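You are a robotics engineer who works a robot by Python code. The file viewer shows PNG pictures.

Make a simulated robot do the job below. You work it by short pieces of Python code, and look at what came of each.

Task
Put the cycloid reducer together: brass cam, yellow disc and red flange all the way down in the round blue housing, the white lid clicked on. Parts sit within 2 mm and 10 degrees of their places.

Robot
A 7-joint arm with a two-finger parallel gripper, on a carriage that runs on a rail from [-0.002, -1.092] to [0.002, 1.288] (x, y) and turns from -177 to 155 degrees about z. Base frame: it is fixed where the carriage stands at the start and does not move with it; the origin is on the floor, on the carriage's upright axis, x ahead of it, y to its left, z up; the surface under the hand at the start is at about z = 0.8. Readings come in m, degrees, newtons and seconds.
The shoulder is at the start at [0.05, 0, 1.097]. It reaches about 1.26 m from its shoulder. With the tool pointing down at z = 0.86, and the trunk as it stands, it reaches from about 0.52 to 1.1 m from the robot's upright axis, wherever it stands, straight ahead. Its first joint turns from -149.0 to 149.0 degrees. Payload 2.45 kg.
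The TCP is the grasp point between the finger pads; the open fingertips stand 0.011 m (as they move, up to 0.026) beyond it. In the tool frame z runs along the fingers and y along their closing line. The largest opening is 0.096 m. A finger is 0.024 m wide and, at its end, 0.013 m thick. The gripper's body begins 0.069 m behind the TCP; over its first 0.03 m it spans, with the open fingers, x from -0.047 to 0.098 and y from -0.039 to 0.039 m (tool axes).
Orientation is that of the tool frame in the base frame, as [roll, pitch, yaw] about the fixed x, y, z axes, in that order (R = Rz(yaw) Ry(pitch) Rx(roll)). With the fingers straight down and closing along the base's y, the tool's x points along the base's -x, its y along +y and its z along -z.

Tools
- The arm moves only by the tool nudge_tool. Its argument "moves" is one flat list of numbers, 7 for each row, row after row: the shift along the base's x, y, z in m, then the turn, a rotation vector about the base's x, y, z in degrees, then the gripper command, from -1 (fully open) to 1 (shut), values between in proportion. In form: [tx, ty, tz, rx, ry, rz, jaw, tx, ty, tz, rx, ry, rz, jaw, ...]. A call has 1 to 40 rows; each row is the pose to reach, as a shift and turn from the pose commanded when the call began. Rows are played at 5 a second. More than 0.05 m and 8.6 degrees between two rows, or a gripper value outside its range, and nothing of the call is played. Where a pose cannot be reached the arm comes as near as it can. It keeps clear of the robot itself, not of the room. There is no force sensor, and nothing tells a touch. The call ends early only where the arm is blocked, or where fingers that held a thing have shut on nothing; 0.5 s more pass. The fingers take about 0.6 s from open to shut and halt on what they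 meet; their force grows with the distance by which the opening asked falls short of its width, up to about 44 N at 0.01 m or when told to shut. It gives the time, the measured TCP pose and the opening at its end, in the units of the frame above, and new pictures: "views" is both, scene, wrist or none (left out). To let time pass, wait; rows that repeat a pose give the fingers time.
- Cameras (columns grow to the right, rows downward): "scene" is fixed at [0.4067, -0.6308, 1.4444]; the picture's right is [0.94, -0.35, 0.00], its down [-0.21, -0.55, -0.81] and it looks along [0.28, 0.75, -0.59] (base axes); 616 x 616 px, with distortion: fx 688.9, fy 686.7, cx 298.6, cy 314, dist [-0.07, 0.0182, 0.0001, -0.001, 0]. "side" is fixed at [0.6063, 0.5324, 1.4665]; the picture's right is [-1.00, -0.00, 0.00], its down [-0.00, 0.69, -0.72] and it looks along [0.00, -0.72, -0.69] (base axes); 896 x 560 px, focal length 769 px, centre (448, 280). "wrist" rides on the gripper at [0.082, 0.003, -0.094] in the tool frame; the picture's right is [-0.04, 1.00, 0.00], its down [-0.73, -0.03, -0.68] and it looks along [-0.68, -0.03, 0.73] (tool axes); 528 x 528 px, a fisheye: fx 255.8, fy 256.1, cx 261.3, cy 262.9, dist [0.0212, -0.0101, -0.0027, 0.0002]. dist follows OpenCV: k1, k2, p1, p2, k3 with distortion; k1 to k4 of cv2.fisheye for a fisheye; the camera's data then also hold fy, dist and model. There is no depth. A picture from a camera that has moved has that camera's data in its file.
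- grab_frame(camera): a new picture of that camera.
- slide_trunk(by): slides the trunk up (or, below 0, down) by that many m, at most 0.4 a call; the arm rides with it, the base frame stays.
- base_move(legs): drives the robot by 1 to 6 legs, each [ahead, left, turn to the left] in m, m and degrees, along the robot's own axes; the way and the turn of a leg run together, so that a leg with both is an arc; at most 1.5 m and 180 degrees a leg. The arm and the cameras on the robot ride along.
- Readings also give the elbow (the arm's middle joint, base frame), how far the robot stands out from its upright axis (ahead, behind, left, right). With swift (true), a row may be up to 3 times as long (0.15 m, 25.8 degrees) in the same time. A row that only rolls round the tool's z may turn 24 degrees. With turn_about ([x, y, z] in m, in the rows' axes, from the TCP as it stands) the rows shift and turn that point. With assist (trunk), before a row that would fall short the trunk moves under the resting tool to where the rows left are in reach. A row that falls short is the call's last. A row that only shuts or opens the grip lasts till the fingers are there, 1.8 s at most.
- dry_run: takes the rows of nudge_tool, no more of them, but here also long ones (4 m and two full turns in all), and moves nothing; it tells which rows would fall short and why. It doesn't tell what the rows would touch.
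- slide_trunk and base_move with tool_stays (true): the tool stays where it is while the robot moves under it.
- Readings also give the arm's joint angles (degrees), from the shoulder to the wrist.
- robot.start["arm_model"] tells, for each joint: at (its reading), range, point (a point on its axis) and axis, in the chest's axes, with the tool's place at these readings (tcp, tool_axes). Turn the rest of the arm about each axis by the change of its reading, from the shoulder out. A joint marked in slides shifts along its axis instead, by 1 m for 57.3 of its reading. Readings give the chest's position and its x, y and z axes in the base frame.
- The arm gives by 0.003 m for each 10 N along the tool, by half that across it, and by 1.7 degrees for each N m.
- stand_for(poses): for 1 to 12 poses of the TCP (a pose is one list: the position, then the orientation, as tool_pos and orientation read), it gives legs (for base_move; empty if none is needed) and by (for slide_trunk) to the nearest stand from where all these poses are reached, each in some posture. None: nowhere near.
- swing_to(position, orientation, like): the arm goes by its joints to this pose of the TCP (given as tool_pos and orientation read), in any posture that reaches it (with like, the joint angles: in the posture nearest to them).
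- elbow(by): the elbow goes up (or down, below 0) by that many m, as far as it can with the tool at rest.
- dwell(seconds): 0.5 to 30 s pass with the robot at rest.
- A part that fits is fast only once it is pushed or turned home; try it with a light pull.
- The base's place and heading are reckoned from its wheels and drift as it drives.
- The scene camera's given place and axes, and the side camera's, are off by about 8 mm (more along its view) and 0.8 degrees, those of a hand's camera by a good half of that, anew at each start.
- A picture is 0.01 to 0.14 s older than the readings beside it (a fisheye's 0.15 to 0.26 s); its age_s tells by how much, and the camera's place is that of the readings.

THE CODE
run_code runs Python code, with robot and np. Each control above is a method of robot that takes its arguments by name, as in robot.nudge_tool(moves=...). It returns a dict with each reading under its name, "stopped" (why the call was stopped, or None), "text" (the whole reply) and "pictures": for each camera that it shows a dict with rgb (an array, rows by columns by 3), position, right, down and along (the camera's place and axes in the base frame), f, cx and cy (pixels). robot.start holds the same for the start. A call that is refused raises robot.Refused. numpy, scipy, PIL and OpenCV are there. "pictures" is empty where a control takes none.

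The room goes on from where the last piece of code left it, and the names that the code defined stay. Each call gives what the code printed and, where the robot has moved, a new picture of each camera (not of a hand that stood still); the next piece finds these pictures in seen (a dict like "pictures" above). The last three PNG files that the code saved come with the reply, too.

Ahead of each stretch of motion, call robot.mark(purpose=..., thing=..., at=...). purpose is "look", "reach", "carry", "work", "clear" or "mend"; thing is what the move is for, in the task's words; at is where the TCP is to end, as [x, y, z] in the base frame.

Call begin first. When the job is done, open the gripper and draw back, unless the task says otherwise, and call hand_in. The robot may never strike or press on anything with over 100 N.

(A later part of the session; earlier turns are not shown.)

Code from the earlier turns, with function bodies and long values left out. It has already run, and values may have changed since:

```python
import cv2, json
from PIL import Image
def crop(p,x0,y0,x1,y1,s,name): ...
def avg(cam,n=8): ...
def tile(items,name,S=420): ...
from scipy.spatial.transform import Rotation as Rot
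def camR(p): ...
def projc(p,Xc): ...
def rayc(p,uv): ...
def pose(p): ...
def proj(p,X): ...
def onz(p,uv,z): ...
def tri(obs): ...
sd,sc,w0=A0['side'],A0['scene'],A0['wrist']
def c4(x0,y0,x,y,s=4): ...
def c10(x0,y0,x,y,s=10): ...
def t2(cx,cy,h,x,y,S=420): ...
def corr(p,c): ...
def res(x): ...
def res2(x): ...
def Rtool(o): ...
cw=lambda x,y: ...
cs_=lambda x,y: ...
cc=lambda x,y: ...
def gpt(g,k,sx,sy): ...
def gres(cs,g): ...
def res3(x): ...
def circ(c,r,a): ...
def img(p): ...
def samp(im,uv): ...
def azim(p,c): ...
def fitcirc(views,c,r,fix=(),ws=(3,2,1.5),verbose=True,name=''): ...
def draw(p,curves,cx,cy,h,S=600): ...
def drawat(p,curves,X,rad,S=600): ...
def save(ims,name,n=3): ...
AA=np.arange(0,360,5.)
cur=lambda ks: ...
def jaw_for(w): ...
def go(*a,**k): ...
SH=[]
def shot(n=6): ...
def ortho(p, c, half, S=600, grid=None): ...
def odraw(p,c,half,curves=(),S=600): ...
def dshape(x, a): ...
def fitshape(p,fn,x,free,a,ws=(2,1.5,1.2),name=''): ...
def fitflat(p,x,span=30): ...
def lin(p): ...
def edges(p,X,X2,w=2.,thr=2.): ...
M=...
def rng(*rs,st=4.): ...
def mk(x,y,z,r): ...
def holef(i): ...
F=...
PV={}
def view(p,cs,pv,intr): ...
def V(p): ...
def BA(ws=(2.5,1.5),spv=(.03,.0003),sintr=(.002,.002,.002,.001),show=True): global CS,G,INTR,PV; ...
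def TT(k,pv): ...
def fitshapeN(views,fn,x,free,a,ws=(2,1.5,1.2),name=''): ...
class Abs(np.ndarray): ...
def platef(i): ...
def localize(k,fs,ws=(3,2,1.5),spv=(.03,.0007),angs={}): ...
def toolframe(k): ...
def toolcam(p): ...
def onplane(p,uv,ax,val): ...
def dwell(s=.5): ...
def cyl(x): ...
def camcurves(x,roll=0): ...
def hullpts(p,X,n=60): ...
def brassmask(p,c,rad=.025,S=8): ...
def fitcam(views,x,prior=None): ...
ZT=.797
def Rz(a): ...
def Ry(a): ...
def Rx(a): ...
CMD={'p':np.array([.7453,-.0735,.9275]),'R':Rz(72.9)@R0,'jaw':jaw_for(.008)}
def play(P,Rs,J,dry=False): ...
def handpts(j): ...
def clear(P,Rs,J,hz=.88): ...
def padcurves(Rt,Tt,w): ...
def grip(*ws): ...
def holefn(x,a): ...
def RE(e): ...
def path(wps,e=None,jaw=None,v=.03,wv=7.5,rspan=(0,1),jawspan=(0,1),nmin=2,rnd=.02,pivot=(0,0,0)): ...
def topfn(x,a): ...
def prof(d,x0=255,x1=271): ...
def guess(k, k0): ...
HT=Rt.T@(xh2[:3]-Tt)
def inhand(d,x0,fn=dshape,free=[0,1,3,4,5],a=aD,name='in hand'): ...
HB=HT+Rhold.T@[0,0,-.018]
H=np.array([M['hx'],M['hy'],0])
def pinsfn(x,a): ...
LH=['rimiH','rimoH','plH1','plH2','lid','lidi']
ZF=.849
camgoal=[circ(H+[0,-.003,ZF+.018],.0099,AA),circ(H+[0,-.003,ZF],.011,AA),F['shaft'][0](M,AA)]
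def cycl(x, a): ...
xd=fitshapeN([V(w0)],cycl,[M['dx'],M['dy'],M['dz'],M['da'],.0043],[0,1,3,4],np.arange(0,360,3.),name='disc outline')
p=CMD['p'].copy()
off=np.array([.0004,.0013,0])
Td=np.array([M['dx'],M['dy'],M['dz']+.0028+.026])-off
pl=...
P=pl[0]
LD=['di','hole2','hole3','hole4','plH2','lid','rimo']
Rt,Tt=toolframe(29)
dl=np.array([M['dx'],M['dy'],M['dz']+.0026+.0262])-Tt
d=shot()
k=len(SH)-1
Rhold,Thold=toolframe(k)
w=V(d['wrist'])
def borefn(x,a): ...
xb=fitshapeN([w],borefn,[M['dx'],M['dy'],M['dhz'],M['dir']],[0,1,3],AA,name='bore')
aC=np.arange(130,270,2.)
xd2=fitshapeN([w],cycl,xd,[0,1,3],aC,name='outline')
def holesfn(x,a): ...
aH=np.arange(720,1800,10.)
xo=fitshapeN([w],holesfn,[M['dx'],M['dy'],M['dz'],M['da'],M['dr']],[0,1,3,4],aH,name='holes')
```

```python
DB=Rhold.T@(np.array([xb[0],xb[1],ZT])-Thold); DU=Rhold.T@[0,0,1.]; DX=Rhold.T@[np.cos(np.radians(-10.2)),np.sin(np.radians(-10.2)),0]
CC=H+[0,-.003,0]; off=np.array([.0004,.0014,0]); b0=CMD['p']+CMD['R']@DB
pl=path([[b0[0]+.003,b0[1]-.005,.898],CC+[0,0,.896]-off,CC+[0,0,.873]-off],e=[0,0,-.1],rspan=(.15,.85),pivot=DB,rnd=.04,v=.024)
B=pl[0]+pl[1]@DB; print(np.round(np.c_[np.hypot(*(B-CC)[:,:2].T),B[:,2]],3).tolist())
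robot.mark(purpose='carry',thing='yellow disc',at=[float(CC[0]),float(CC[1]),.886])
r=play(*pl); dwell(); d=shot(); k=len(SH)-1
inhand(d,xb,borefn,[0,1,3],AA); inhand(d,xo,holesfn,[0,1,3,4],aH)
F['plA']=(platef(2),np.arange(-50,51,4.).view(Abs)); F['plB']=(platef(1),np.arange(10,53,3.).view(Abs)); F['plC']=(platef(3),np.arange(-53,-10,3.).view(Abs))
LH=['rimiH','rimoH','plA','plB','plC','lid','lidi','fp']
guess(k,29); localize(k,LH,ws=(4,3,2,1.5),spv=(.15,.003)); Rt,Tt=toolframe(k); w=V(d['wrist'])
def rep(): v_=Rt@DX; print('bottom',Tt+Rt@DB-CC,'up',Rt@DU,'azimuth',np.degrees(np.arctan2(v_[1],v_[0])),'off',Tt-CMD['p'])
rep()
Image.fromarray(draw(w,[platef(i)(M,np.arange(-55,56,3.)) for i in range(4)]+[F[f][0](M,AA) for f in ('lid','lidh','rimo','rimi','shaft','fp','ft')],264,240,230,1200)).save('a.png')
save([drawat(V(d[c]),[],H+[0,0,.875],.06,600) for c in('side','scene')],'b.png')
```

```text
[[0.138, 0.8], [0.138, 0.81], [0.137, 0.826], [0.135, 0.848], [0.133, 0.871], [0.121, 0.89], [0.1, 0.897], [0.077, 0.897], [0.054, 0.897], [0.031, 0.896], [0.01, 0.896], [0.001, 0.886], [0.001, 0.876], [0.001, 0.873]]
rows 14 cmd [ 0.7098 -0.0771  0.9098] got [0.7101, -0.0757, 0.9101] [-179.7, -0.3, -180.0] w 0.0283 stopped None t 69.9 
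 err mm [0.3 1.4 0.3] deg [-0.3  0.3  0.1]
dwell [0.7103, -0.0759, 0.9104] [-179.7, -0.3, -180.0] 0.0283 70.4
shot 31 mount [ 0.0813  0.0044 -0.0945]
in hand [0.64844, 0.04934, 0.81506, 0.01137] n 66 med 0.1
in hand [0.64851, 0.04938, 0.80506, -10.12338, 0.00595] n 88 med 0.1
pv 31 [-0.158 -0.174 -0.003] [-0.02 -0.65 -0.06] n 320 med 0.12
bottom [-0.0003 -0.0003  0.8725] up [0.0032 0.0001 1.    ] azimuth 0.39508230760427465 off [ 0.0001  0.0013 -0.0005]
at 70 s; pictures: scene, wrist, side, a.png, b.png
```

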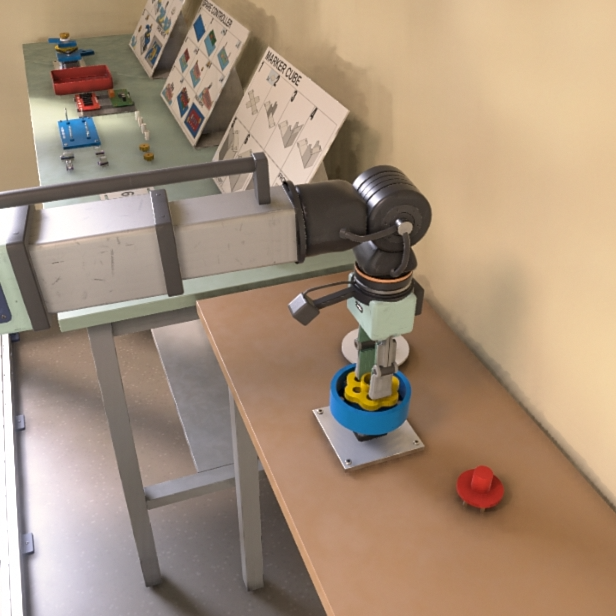

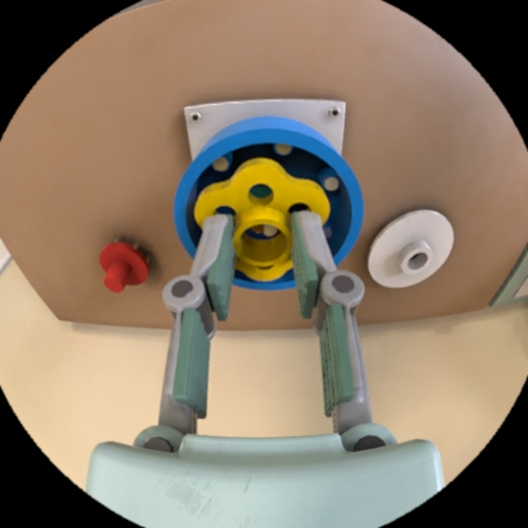

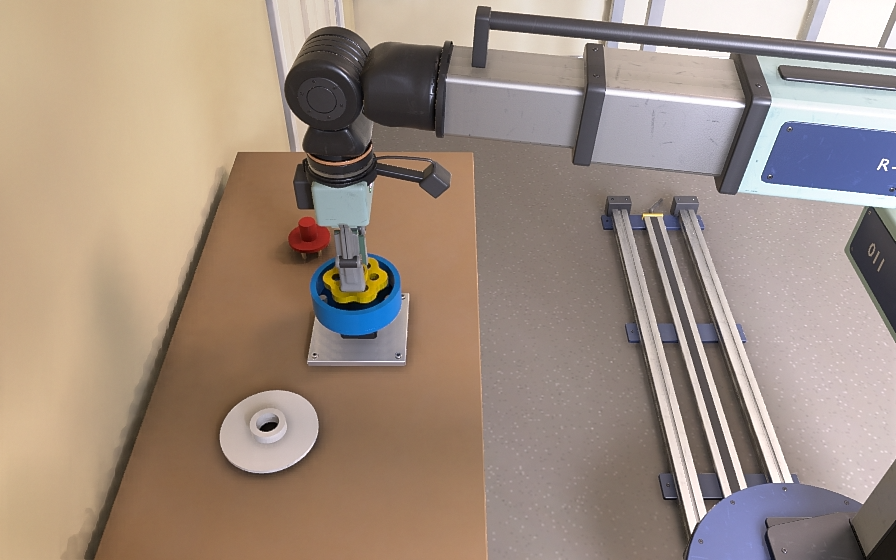

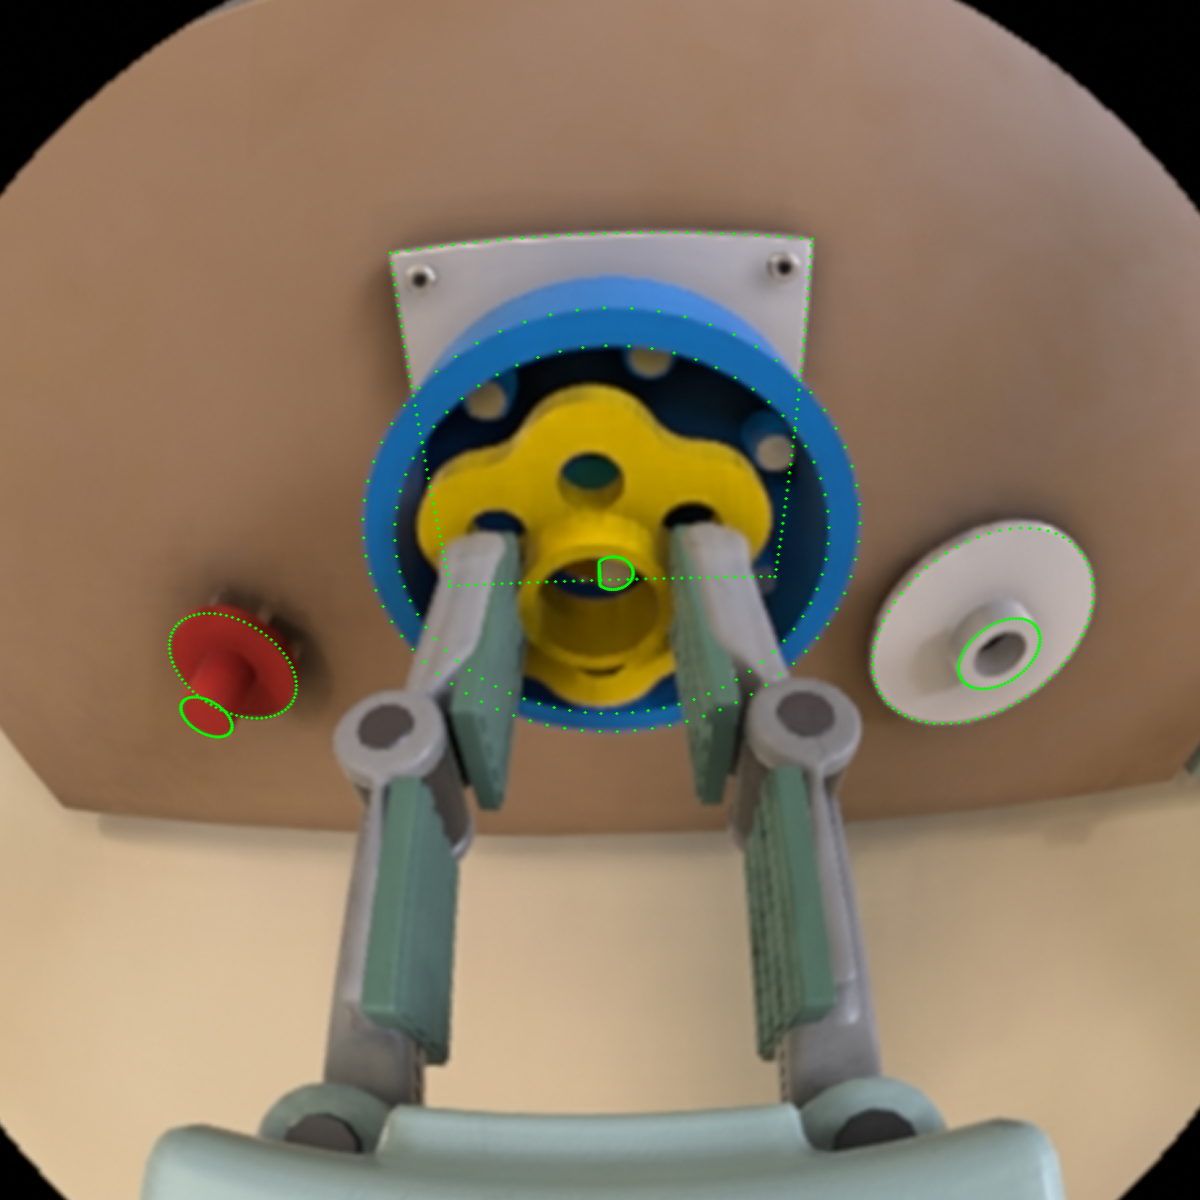

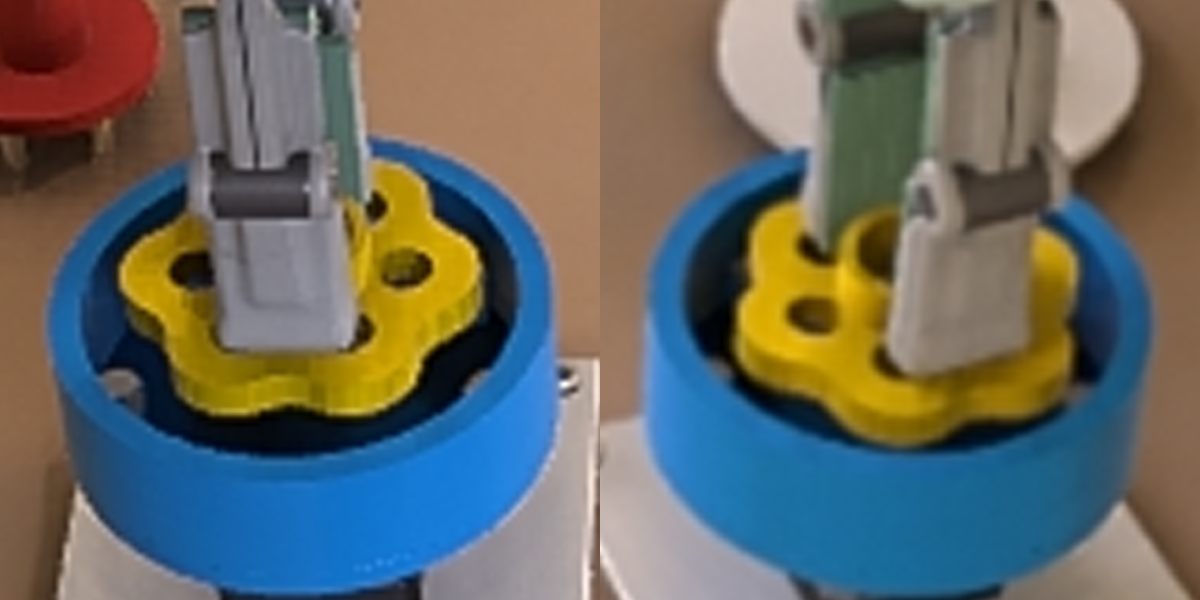

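```python
off=Tt+Rt@DB-(CMD['p']+CMD['R']@DB)
r=go([CC+[0,0,.870]-off,CC+[0,0,.8625]-off],e=[0,-.15,-.4],pivot=DB,rspan=(0,.3),v=.004,rnd=.001); d=shot(); k=len(SH)-1
xi=inhand(d,xo,holesfn,[0,1,3,4],aH); guess(k,k-1); localize(k,LH,ws=(4,2,1.5),spv=(.15,.003)); Rt,Tt=toolframe(k); rep()
if (Tt+Rt@DB)[2]<.864 and np.abs(xi[:2]-xo[:2]).max()<.0004:
    r=go([CC+[0,0,ZF-.0008]-off],pivot=DB,v=.005); dwell(); d=shot(); k=len(SH)-1
    xi=inhand(d,xo,holesfn,[0,1,3,4],aH); guess(k,k-1); localize(k,LH,ws=(4,2,1.5),spv=(.15,.003)); Rt,Tt=toolframe(k); rep()
discgoal=[cycl([CC[0],CC[1],ZF+.008,0,.00544],np.arange(0,360,3.)),circ(CC+[0,0,ZF+.018],.0141,AA)]
save([drawat(V(d[c]),cv,H+[0,0,.865],.055,460) for cv in ([],discgoal) for c in('side','scene','wrist')],'b.png')
```

```text
rows 4 cmd [ 0.71   -0.0768  0.8997] got [0.7111, -0.0759, 0.9006] [179.7, 0.0, 179.6] w 0.0283 stopped None t 71.7 
 err mm [1.1 0.9 0.9] deg [0.3  0.15 0.  ]
shot 32 mount [ 0.0814  0.0044 -0.0952]
in hand [0.64846, 0.0494, 0.80506, -10.10939, 0.00592] n 86 med 0.11
pv 32 [-0.126 -0.049 -0.016] [-0.35  0.52  0.34] n 320 med 0.1
bottom [0.     0.0007 0.8637] up [ 0.0009 -0.0077  1.    ] azimuth -0.1271785829560215 off [0.0002 0.0018 0.0008]
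rows 4 cmd [ 0.71   -0.0768  0.8854] got [0.7096, -0.0769, 0.8878] [179.7, 0.0, 179.6] w 0.0283 stopped None t 72.7 
 err mm [-0.4 -0.1  2.4] deg [0.3  0.15 0.  ]
dwell [0.7095, -0.0769, 0.8877] [179.8, 0.0, 179.6] 0.0283 73.2
shot 33 mount [ 0.0802  0.0047 -0.0932]
in hand [0.64846, 0.04936, 0.80506, -10.09294, 0.00593] n 83 med 0.09
pv 33 [-0.026 -0.022  0.04 ] [-0.42  0.61  0.71] n 309 med 0.12
bottom [-0.0004 -0.0003  0.8493] up [ 0.0006 -0.006   1.    ] azimuth -0.12163949132551037 off [-0.0003  0.0008  0.0006]
at 73 s; pictures: scene, wrist, side, b.png
```

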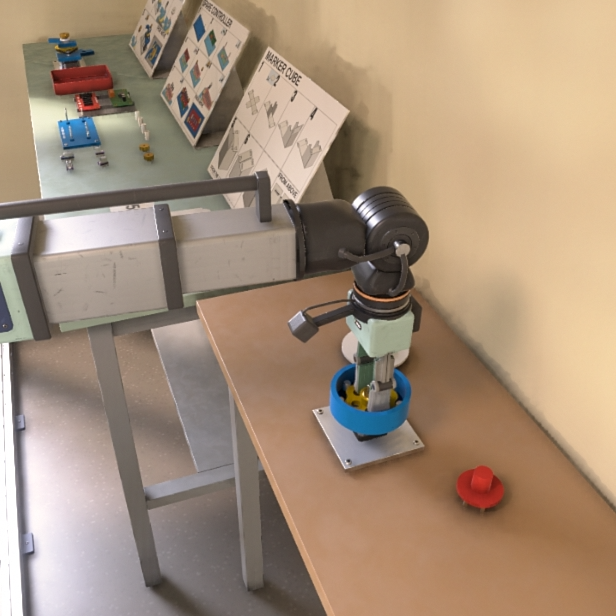

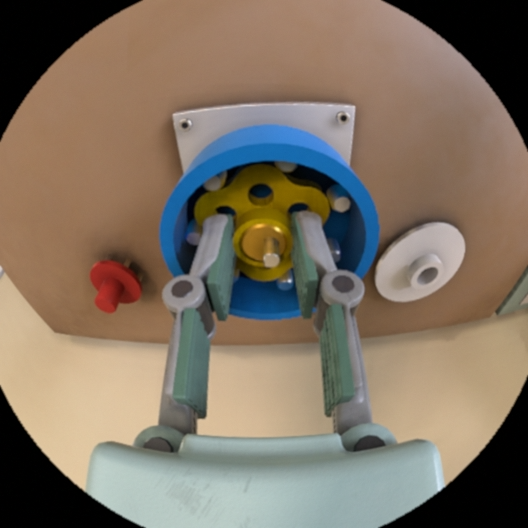

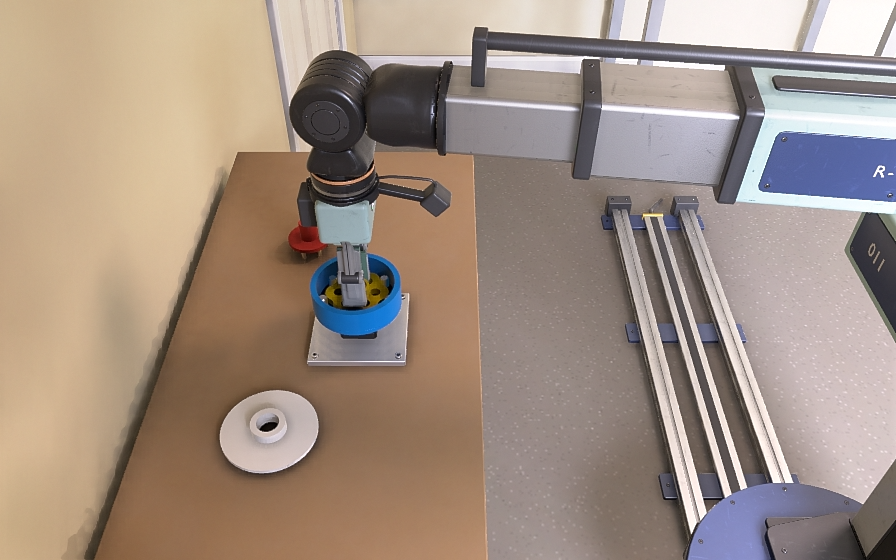

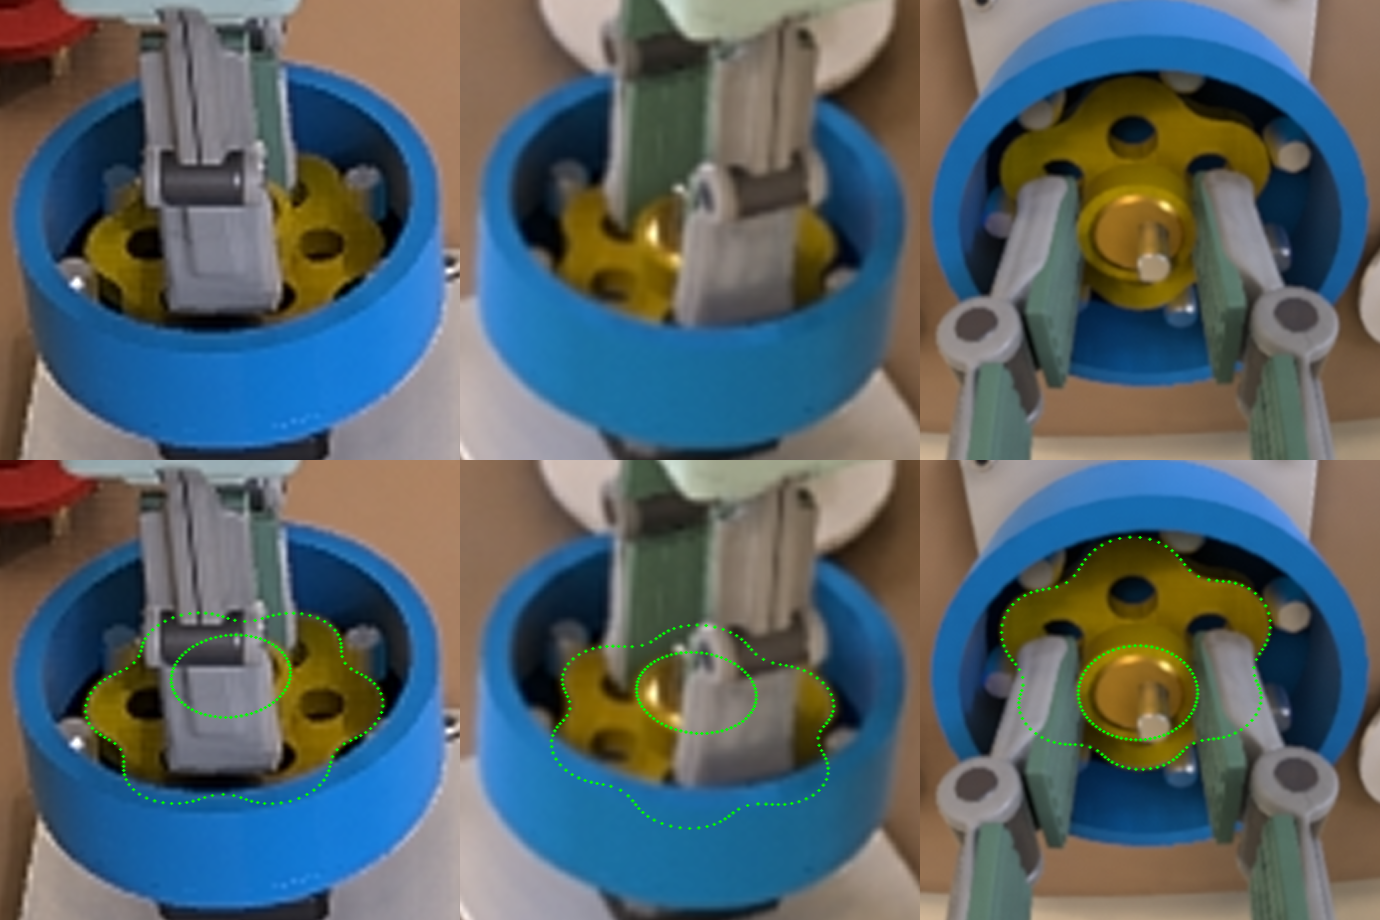

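```python
FV=[V(sd),V(sc),V(SH[1]['wrist']),V(SH[2]['wrist']),V(SH[16]['wrist']),V(SH[31]['wrist']),V(SH[33]['wrist'])]
def unwrap(p,c,R=.0205,z0=.794,z1=.818,a0=-180,a1=180,sa=3.6,sz=5000):
    a=np.radians(a0+np.arange(int((a1-a0)*sa))/sa); z=z1-np.arange(int((z1-z0)*sz))/sz; A,Z=np.meshgrid(a,z)
    uv=proj(p,np.c_[c[0]+R*np.cos(A).ravel(),c[1]+R*np.sin(A).ravel(),Z.ravel()]).reshape(*A.shape,2).astype(np.float32)
    o=cv2.remap(p['rgb'],uv[...,0],uv[...,1],cv2.INTER_CUBIC); o=np.clip(o.astype(float)*1.5,0,255).astype(np.uint8)
    for t in range(a0,a1,10):
        x=int((t-a0)*sa); cv2.line(o,(x,0),(x,10 if t%30 else 18),(255,255,255),1)
        if t%30==0: cv2.putText(o,str(t),(x+2,28),0,.4,(255,255,255),1)
    return o
fc=np.array([M['fx'],M['fy']])
Image.fromarray(np.vstack([unwrap(p,fc) for p in FV])).save('a.png')
def fpins(c,ph,z0=ZT,R=.0205): return [np.array([[c[0]+R*np.cos(np.radians(ph+60*i)),c[1]+R*np.sin(np.radians(ph+60*i)),z] for z in z0+np.arange(0,.0171,.002)]) for i in range(6)]
save([drawat(p,[],np.r_[fc,.812],.04,460) for p in FV[:6]],'b.png')
```

```text
at 73 s; pictures: a.png, b.png
```

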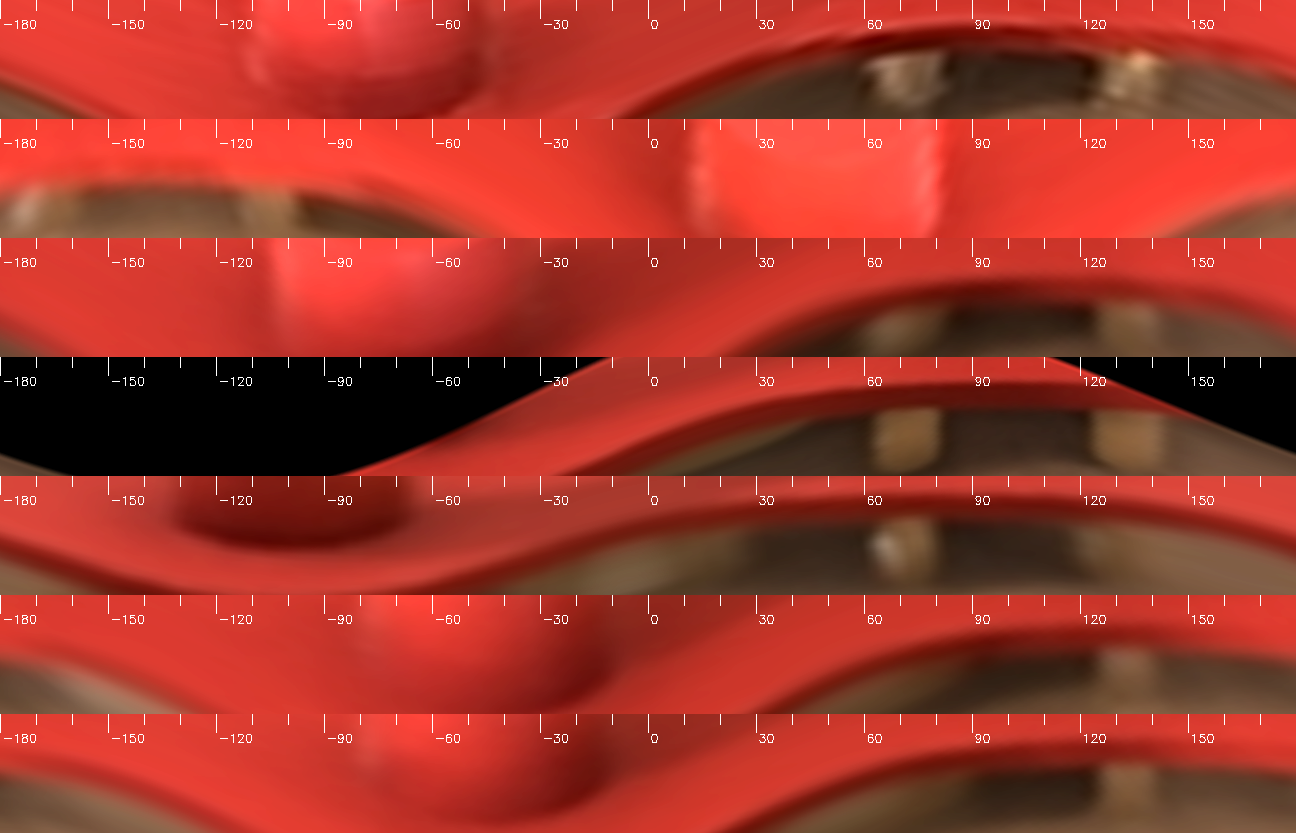

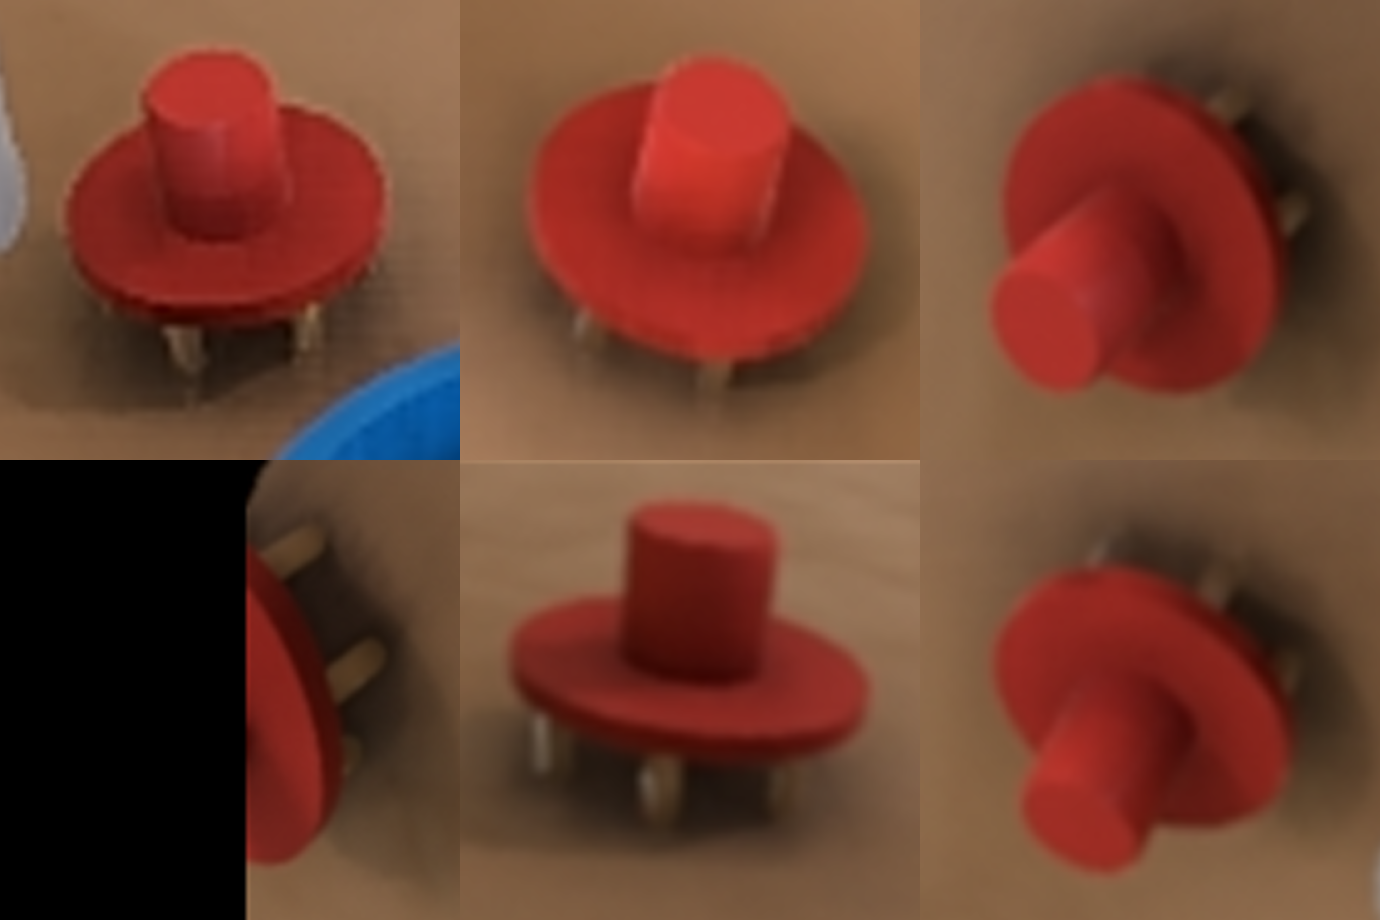

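```python
p=CMD['p'].copy()
robot.mark(purpose='clear',thing='yellow disc',at=[float(p[0]),float(p[1]),.92])
r=grip(.0325)
off=np.array([.0002,.001,0]); Tf=np.array([M['fx'],M['fy'],M['fpz']+.004+.0262])-off
pl=path([p+[0,0,.05],[Tf[0],Tf[1],.925],Tf],e=[0,0,12.8],jaw=jaw_for(.04),rspan=(.18,.8),jawspan=(.2,.5),rnd=.035,v=.028)
P=pl[0]; print(np.round(P[:5],4).tolist()); clear(P[4:],pl[1][4:],pl[2][4:])
robot.mark(purpose='reach',thing='red flange',at=[float(v) for v in Tf])
r=play(*pl); dwell(); d=shot(); k=len(SH)-1
guess(k,31); w=V(d['wrist'])
Image.fromarray(draw(w,[platef(i)(M,np.arange(-55,56,3.)) for i in range(4)]+[F[f][0](M,AA) for f in ('lid','rimo','fp','ft')],300,240,230,1200)).save('a.png')
vs2=[V(d['side']),V(d['scene'])]
xo2=fitshapeN(vs2,holesfn,[CC[0],CC[1],ZF+.008,0,M['dr']],[0,1,2,3],np.r_[np.arange(0,360,15.),np.arange(1080,1440,15.)],name='disc holes in housing')
save([drawat(v,cv,H+[0,0,.865],.055,600) for cv in([],discgoal+[holesfn(xo2,np.arange(0,2160,15.))]) for v in vs2],'b.png',2)
```

```text
rows 1 cmd [ 0.71   -0.0768  0.8854] got [0.7097, -0.0769, 0.8863] [-180.0, -0.2, 179.5] w 0.0324 stopped None t 73.7 
 err mm [-0.3 -0.1  0.9] deg [ 0.    0.35 -0.1 ]
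[[0.71, -0.0768, 0.8896], [0.71, -0.0768, 0.9022], [0.7111, -0.0788, 0.9229], [0.722, -0.0987, 0.9338], [0.735, -0.1227, 0.9321]]
{'wall': 95.8, 'bench': 25.2, 'housing': 24.3, 'flange': -8.9, 'lid': 121.7, 'disc': 122.3}
rows 13 cmd [ 0.7874 -0.2187  0.8482] got [0.7883, -0.2175, 0.8485] [179.9, 0.0, -167.1] w 0.0383 stopped None t 76.7 
 err mm [0.9 1.2 0.3] deg [0.1  0.02 0.1 ]
dwell [0.7882, -0.2175, 0.8486] [179.9, 0.0, -167.1] 0.0383 77.2
shot 34 mount [ 0.0826  0.0036 -0.0958]
disc holes in housing [0.71012, -0.07601, 0.85691, -0.39716, 0.00589] n 83 med 0.1
at 77 s; pictures: scene, wrist, side, a.png, b.png
```

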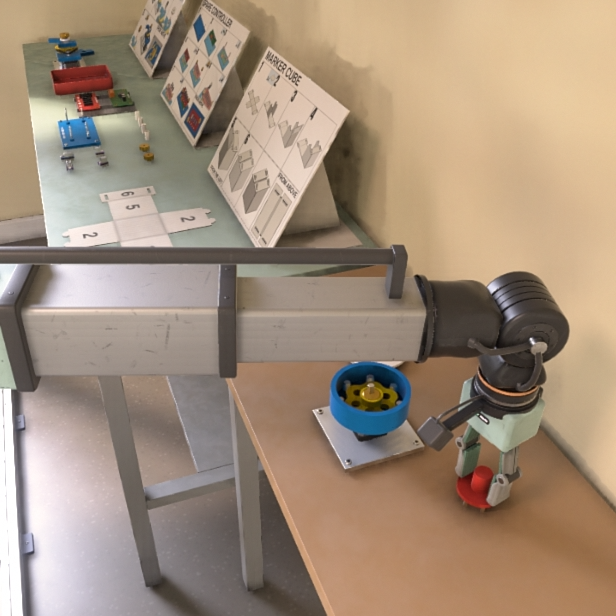

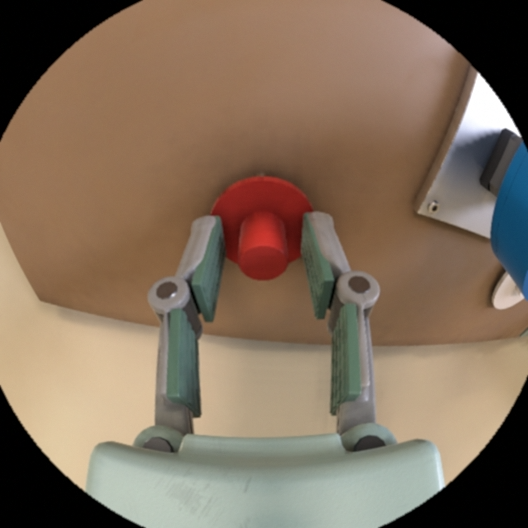

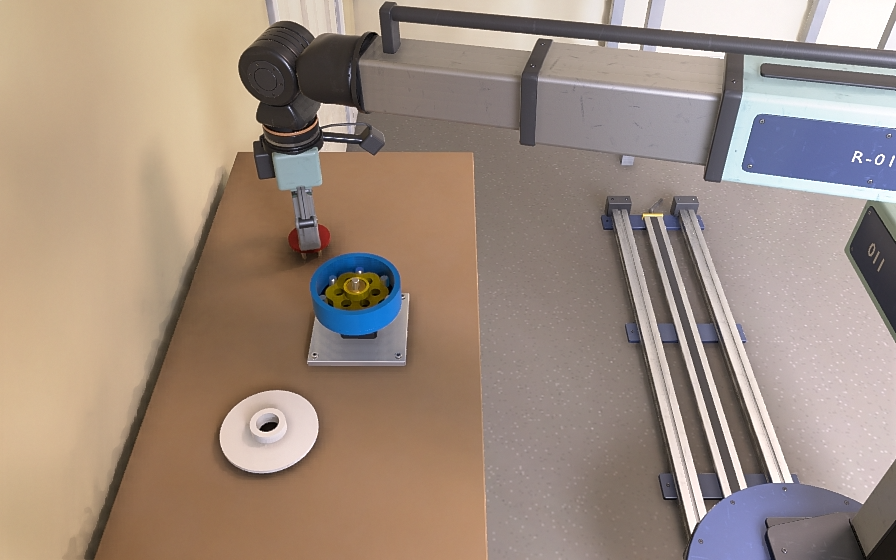

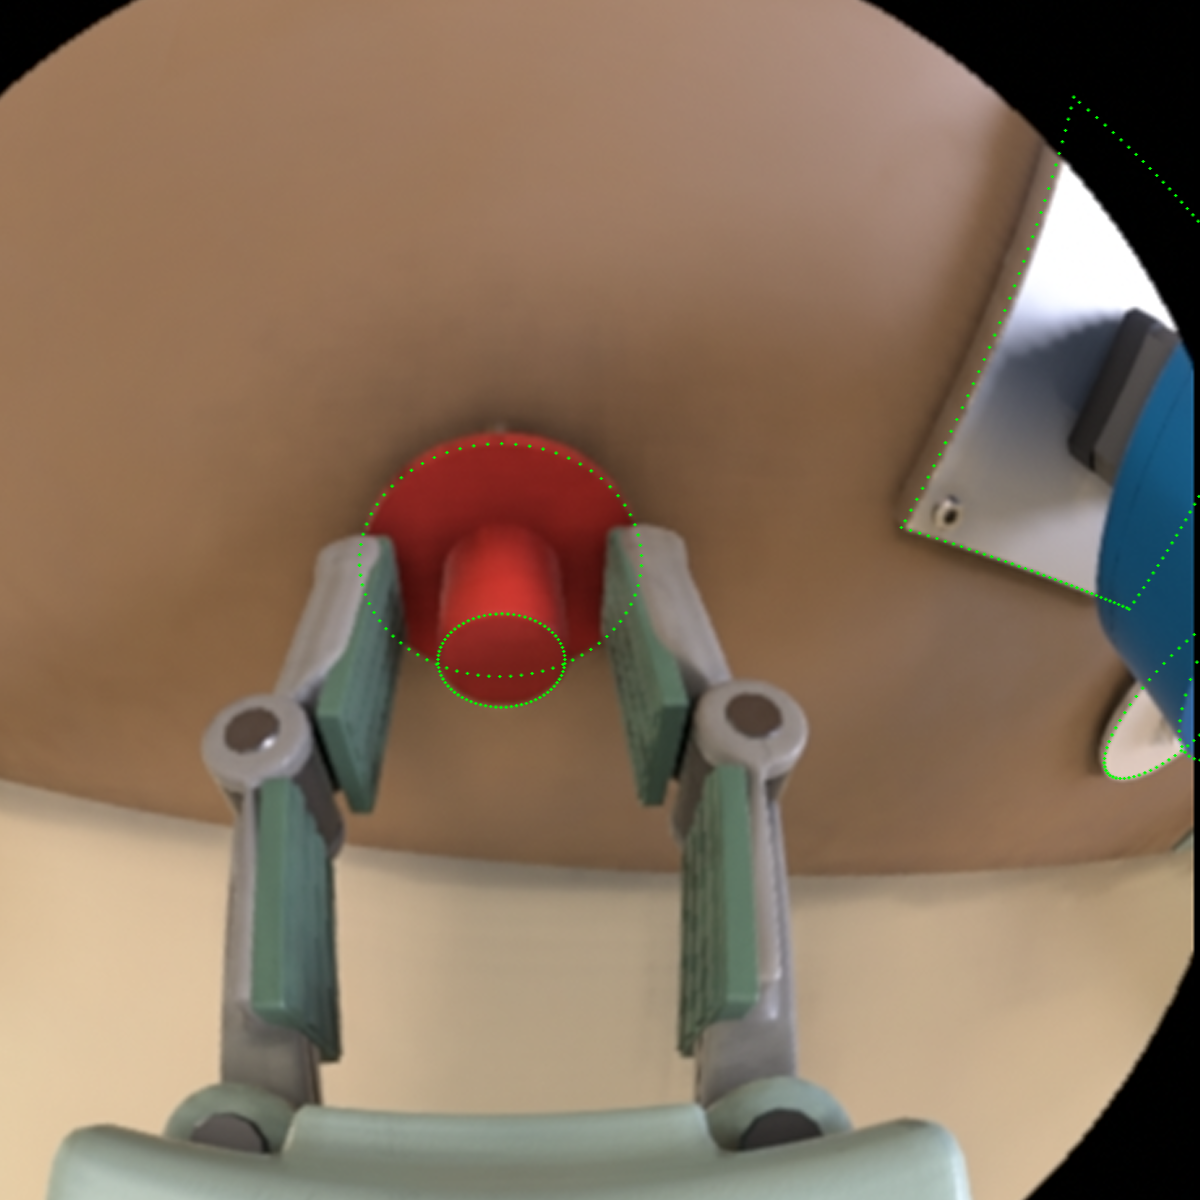

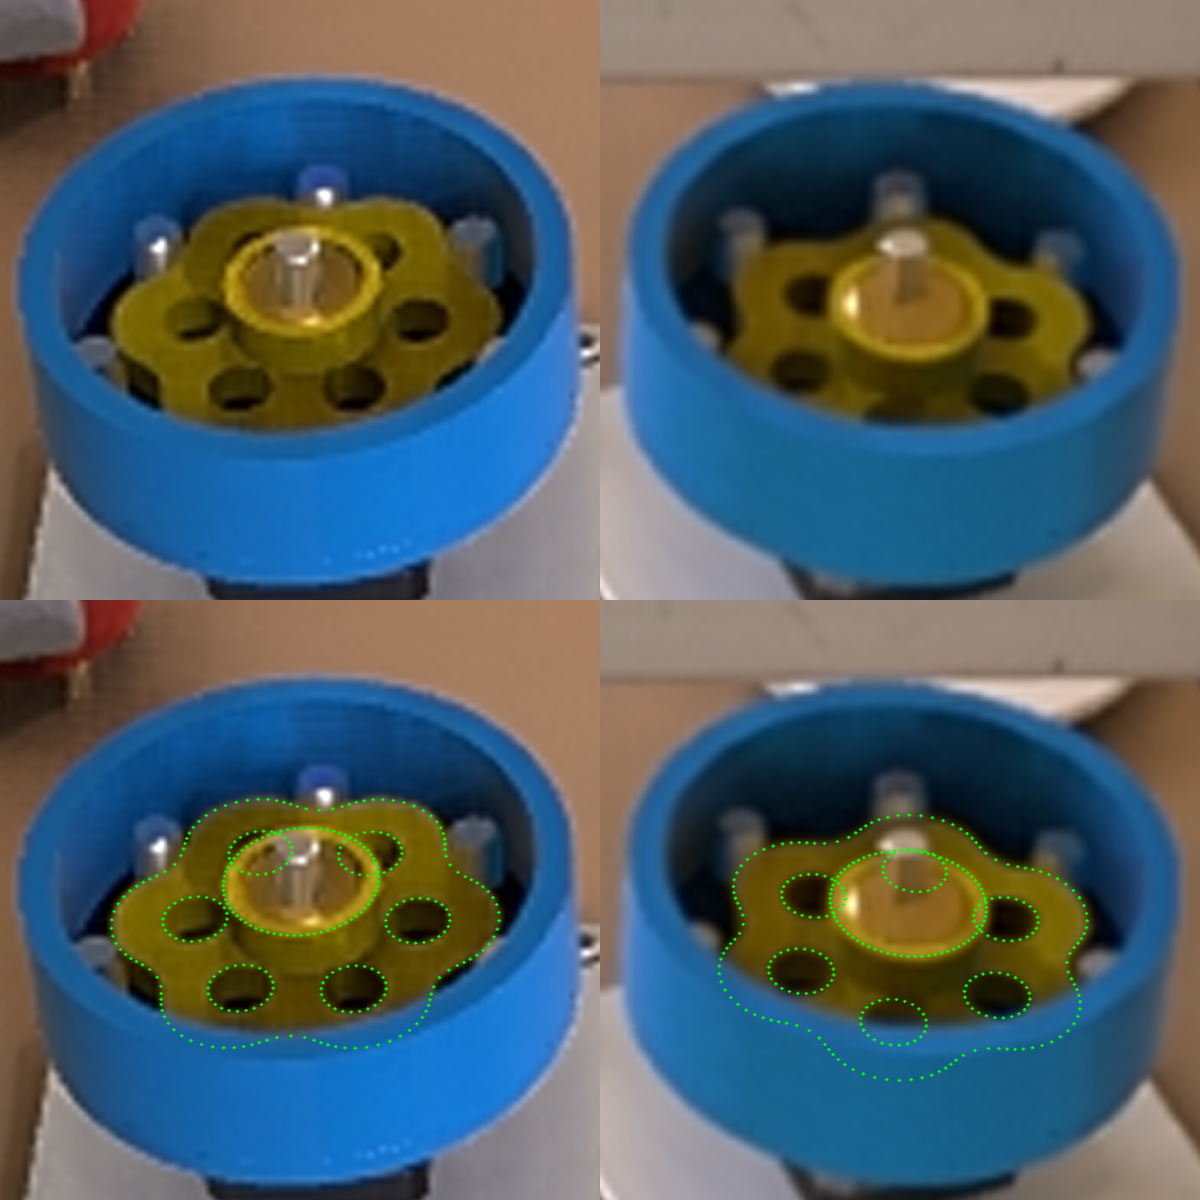

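```python
F['plF0']=(platef(0),np.arange(-53,30,3.).view(Abs)); F['fpF']=(F['fp'][0],rng((-75,76),st=4)); F['ftF']=(F['ft'][0],rng((0,360),st=6))
localize(34,['pl-y','plF0','ftF','fpF'],ws=(2,1.5),spv=(.15,.003)); Rt,Tt=toolframe(34); dl=np.array([M['fx'],M['fy'],M['fpz']+.004+.0262])-Tt; print('off',Tt-CMD['p'],'to go',dl,np.degrees(Rot.from_matrix(Rt@CMD['R'].T).as_rotvec()))
assert np.abs(dl).max()<.0015
r=grip(.026,.0162); dwell(); d=shot(); k=len(SH)-1; kF=k
PV[k]=PV[34].copy(); PV[k][3:]+=SH[34]['wrist']['position']-d['wrist']['position']
Rhold,Thold=toolframe(k); w=V(d['wrist'])
aT=np.arange(-60,86,4.); aP=np.arange(125,261,3.)
for kk in (34,k):
    ww=V(SH[kk]['wrist'])
    xt=fitshapeN([ww],borefn,[M['fx'],M['fy'],M['fz'],M['fr']],[0,1,3],AA,name='knob top')
    xp=fitshapeN([ww],borefn,[M['fx'],M['fy'],M['fpz'],M['fpr']],[0,1],aP,name='plate top')
    xq=fitshapeN([ww],borefn,[xt[0],xt[1],M['fpz']-.004,M['fpr']],[1,2],aP,name='plate bottom')
save([drawat(w,[borefn(xt,AA),borefn(xq,aP)]+fpins(xt,12.8)[3:4],xp[:3],.04,650),drawat(w,[],xp[:3],.04,650)],'a.png')
Image.fromarray(np.vstack([unwrap(p,xt,z0=.79,z1=.81,a0=50,a1=270,sa=6,sz=7000) for p in (w,V(d['side']),V(d['scene']))])).save('b.png')
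```

```text
pv 34 [-0.275 -0.262 -0.114] [ 0.39  0.35 -0.76] n 123 med 0.18
off [-0.0002  0.0007 -0.    ] to go [0.0004 0.0003 0.    ] [-0.2081 -0.3185 -0.178 ]
rows 2 cmd [ 0.7874 -0.2187  0.8482] got [0.7882, -0.2175, 0.8487] [179.9, 0.0, -167.1] w 0.0222 stopped None t 78.2 
 err mm [0.8 1.2 0.5] deg [0.1  0.02 0.1 ]
dwell [0.7882, -0.2175, 0.8487] [179.9, 0.0, -167.1] 0.0222 78.7
shot 35 mount [ 0.0826  0.0036 -0.0958]
knob top [0.78754, -0.218, 0.84313, 0.01016] n 68 med 0.18
plate top [0.78765, -0.21755, 0.818, 0.02718] n 34 med 0.22
plate bottom [0.78754, -0.2182, 0.81368, 0.02718] n 43 med 0.13
knob top [0.78741, -0.21798, 0.84313, 0.01014] n 65 med 0.19
plate top [0.78773, -0.2182, 0.818, 0.02718] n 32 med 0.15
plate bottom [0.78741, -0.2182, 0.81391, 0.02718] n 44 med 0.12
at 79 s; pictures: scene, wrist, side, a.png, b.png
```

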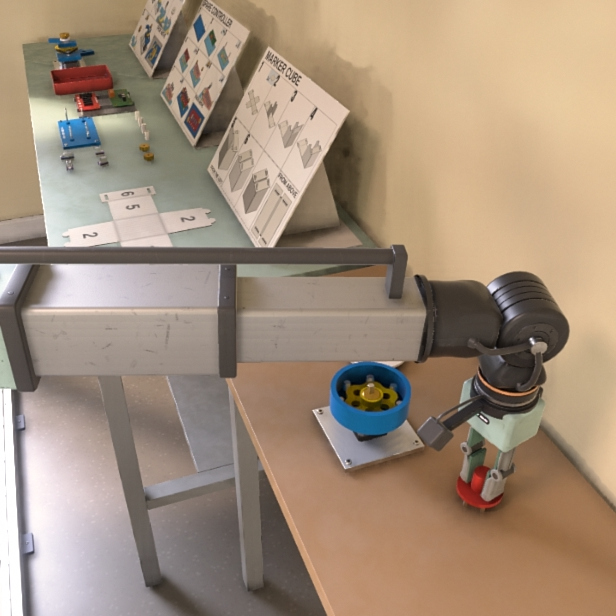

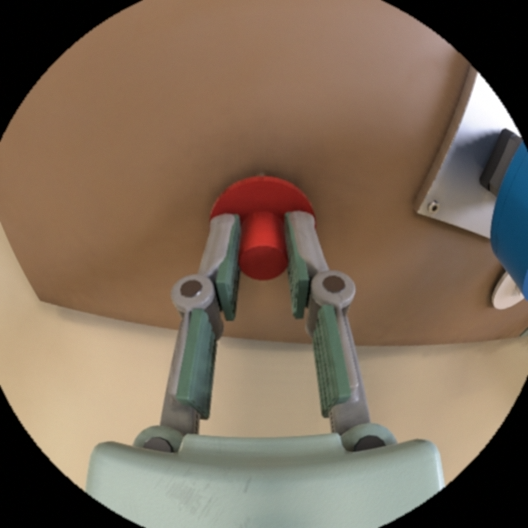

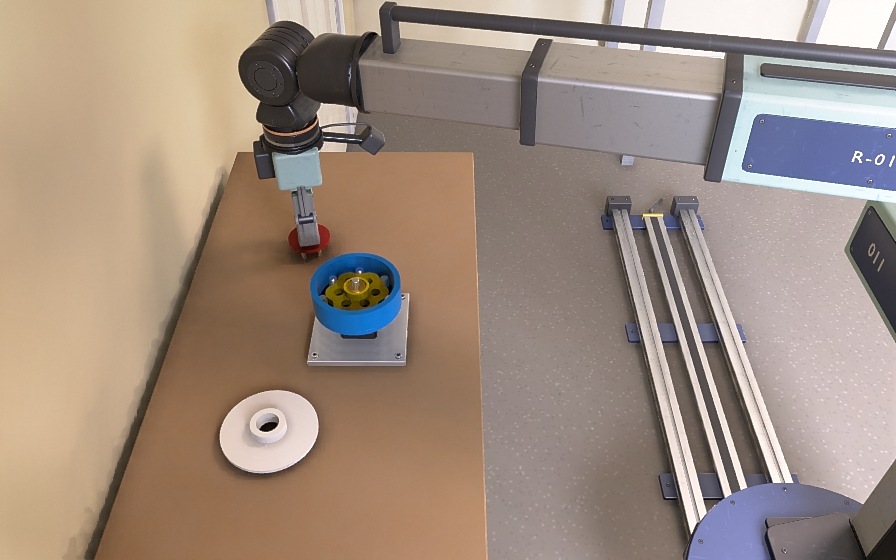

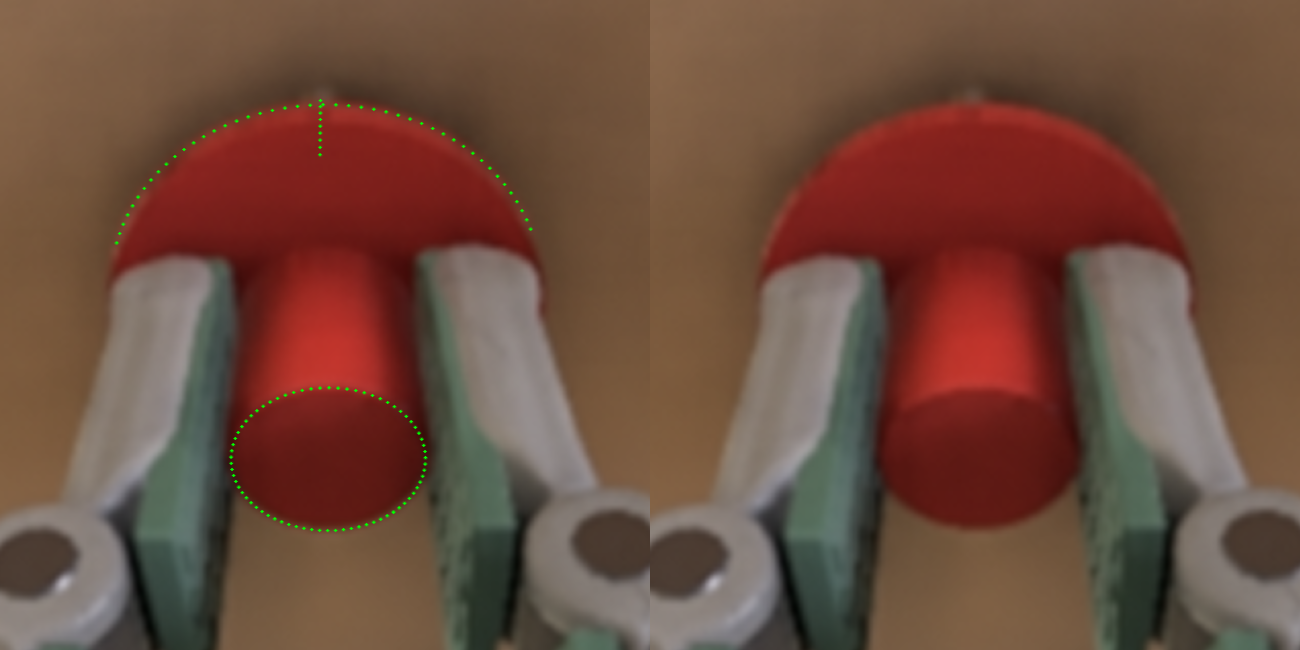

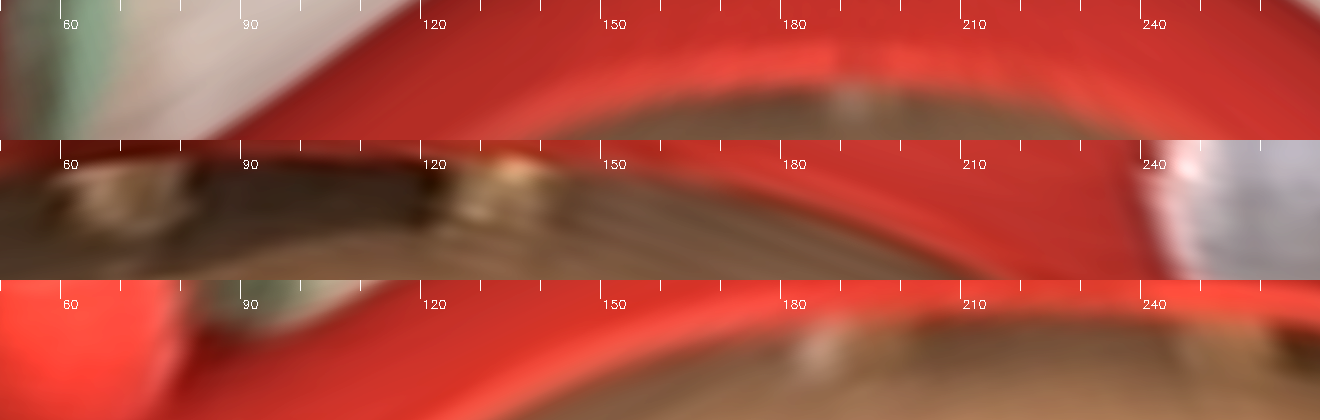

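```python
fxy=np.array([.78755,-.2181])
DB=Rhold.T@(np.r_[fxy,.814]-Thold); DU=Rhold.T@[0,0,1.]; DX=Rhold.T@[np.cos(np.radians(12.8)),np.sin(np.radians(12.8)),0]   # DB: middle of the plate's underside
CC=H.copy(); off=np.array([.0001,.0012,-.0003]); b0=CMD['p']+CMD['R']@DB
robot.mark(purpose='carry',thing='red flange',at=[float(CC[0]),float(CC[1]),.901])
r=grip(.0193); assert .021<r['grip_width']<.023
pl=path([[b0[0]-.002,b0[1]+.004,.915],CC+[0,0,.913]-off,CC+[0,0,.8845]-off],e=[0,0,-.5],rspan=(.15,.85),pivot=DB,rnd=.035,v=.024)
B=pl[0]+pl[1]@DB; print(np.round(np.c_[np.hypot(*(B-CC)[:,:2].T),B[:,2]-.017],3).tolist())
r=play(*pl); dwell(); d=shot(); k=len(SH)-1
inhand(d,xt,borefn,[0,1,3],AA); inhand(d,xq,borefn,[1,2],aP)
LH=['rimiH','rimoH','plA','plB','plC','lid','lidi']
guess(k,31); localize(k,LH,ws=(4,3,2,1.5),spv=(.15,.003)); Rt,Tt=toolframe(k); w=V(d['wrist']); rep()
def flangecurves(c,ph=0): return [circ(c+[0,0,.004],.0272,AA),circ(c+[0,0,.0291],.0102,AA)]
save([drawat(V(d[c]),cv,H+[0,0,.88],.055,460) for cv in ([],flangecurves(Tt+Rt@DB)) for c in('side','scene','wrist')],'b.png')
```

```text
rows 1 cmd [ 0.7874 -0.2187  0.8482] got [0.7882, -0.2175, 0.8486] [179.9, 0.0, -167.1] w 0.0222 stopped None t 79.3 
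 err mm [0.8 1.2 0.4] deg [0.1  0.02 0.1 ]
[[0.165, 0.8], [0.165, 0.808], [0.164, 0.822], [0.163, 0.842], [0.162, 0.865], [0.155, 0.886], [0.136, 0.897], [0.113, 0.897], [0.091, 0.897], [0.068, 0.897], [0.046, 0.897], [0.023, 0.897], [0.004, 0.892], [0.001, 0.879], [0.001, 0.871], [0.001, 0.868]]
rows 16 cmd [ 0.71   -0.0739  0.919 ] got [0.7106, -0.0715, 0.921] [180.0, 0.0, 179.6] w 0.0222 stopped None t 82.9 
 err mm [0.6 2.4 2. ] deg [ 0.  -0.   0.1]
dwell [0.7107, -0.0715, 0.921] [180.0, 0.0, 179.6] 0.0222 83.4
shot 36 mount [ 0.0817  0.0033 -0.0936]
in hand [0.78741, -0.21802, 0.84313, 0.01013] n 66 med 0.17
in hand [0.78741, -0.21826, 0.81385, 0.02718] n 43 med 0.16
pv 36 [-0.078 -0.171  0.038] [ 0.54 -0.28  0.24] n 309 med 0.11
bottom [0.0004 0.0005 0.885 ] up [ 0.0023 -0.0039  1.    ] azimuth -0.16931014255063118 off [0.0004 0.0018 0.0002]
at 83 s; pictures: scene, wrist, side, b.png
```

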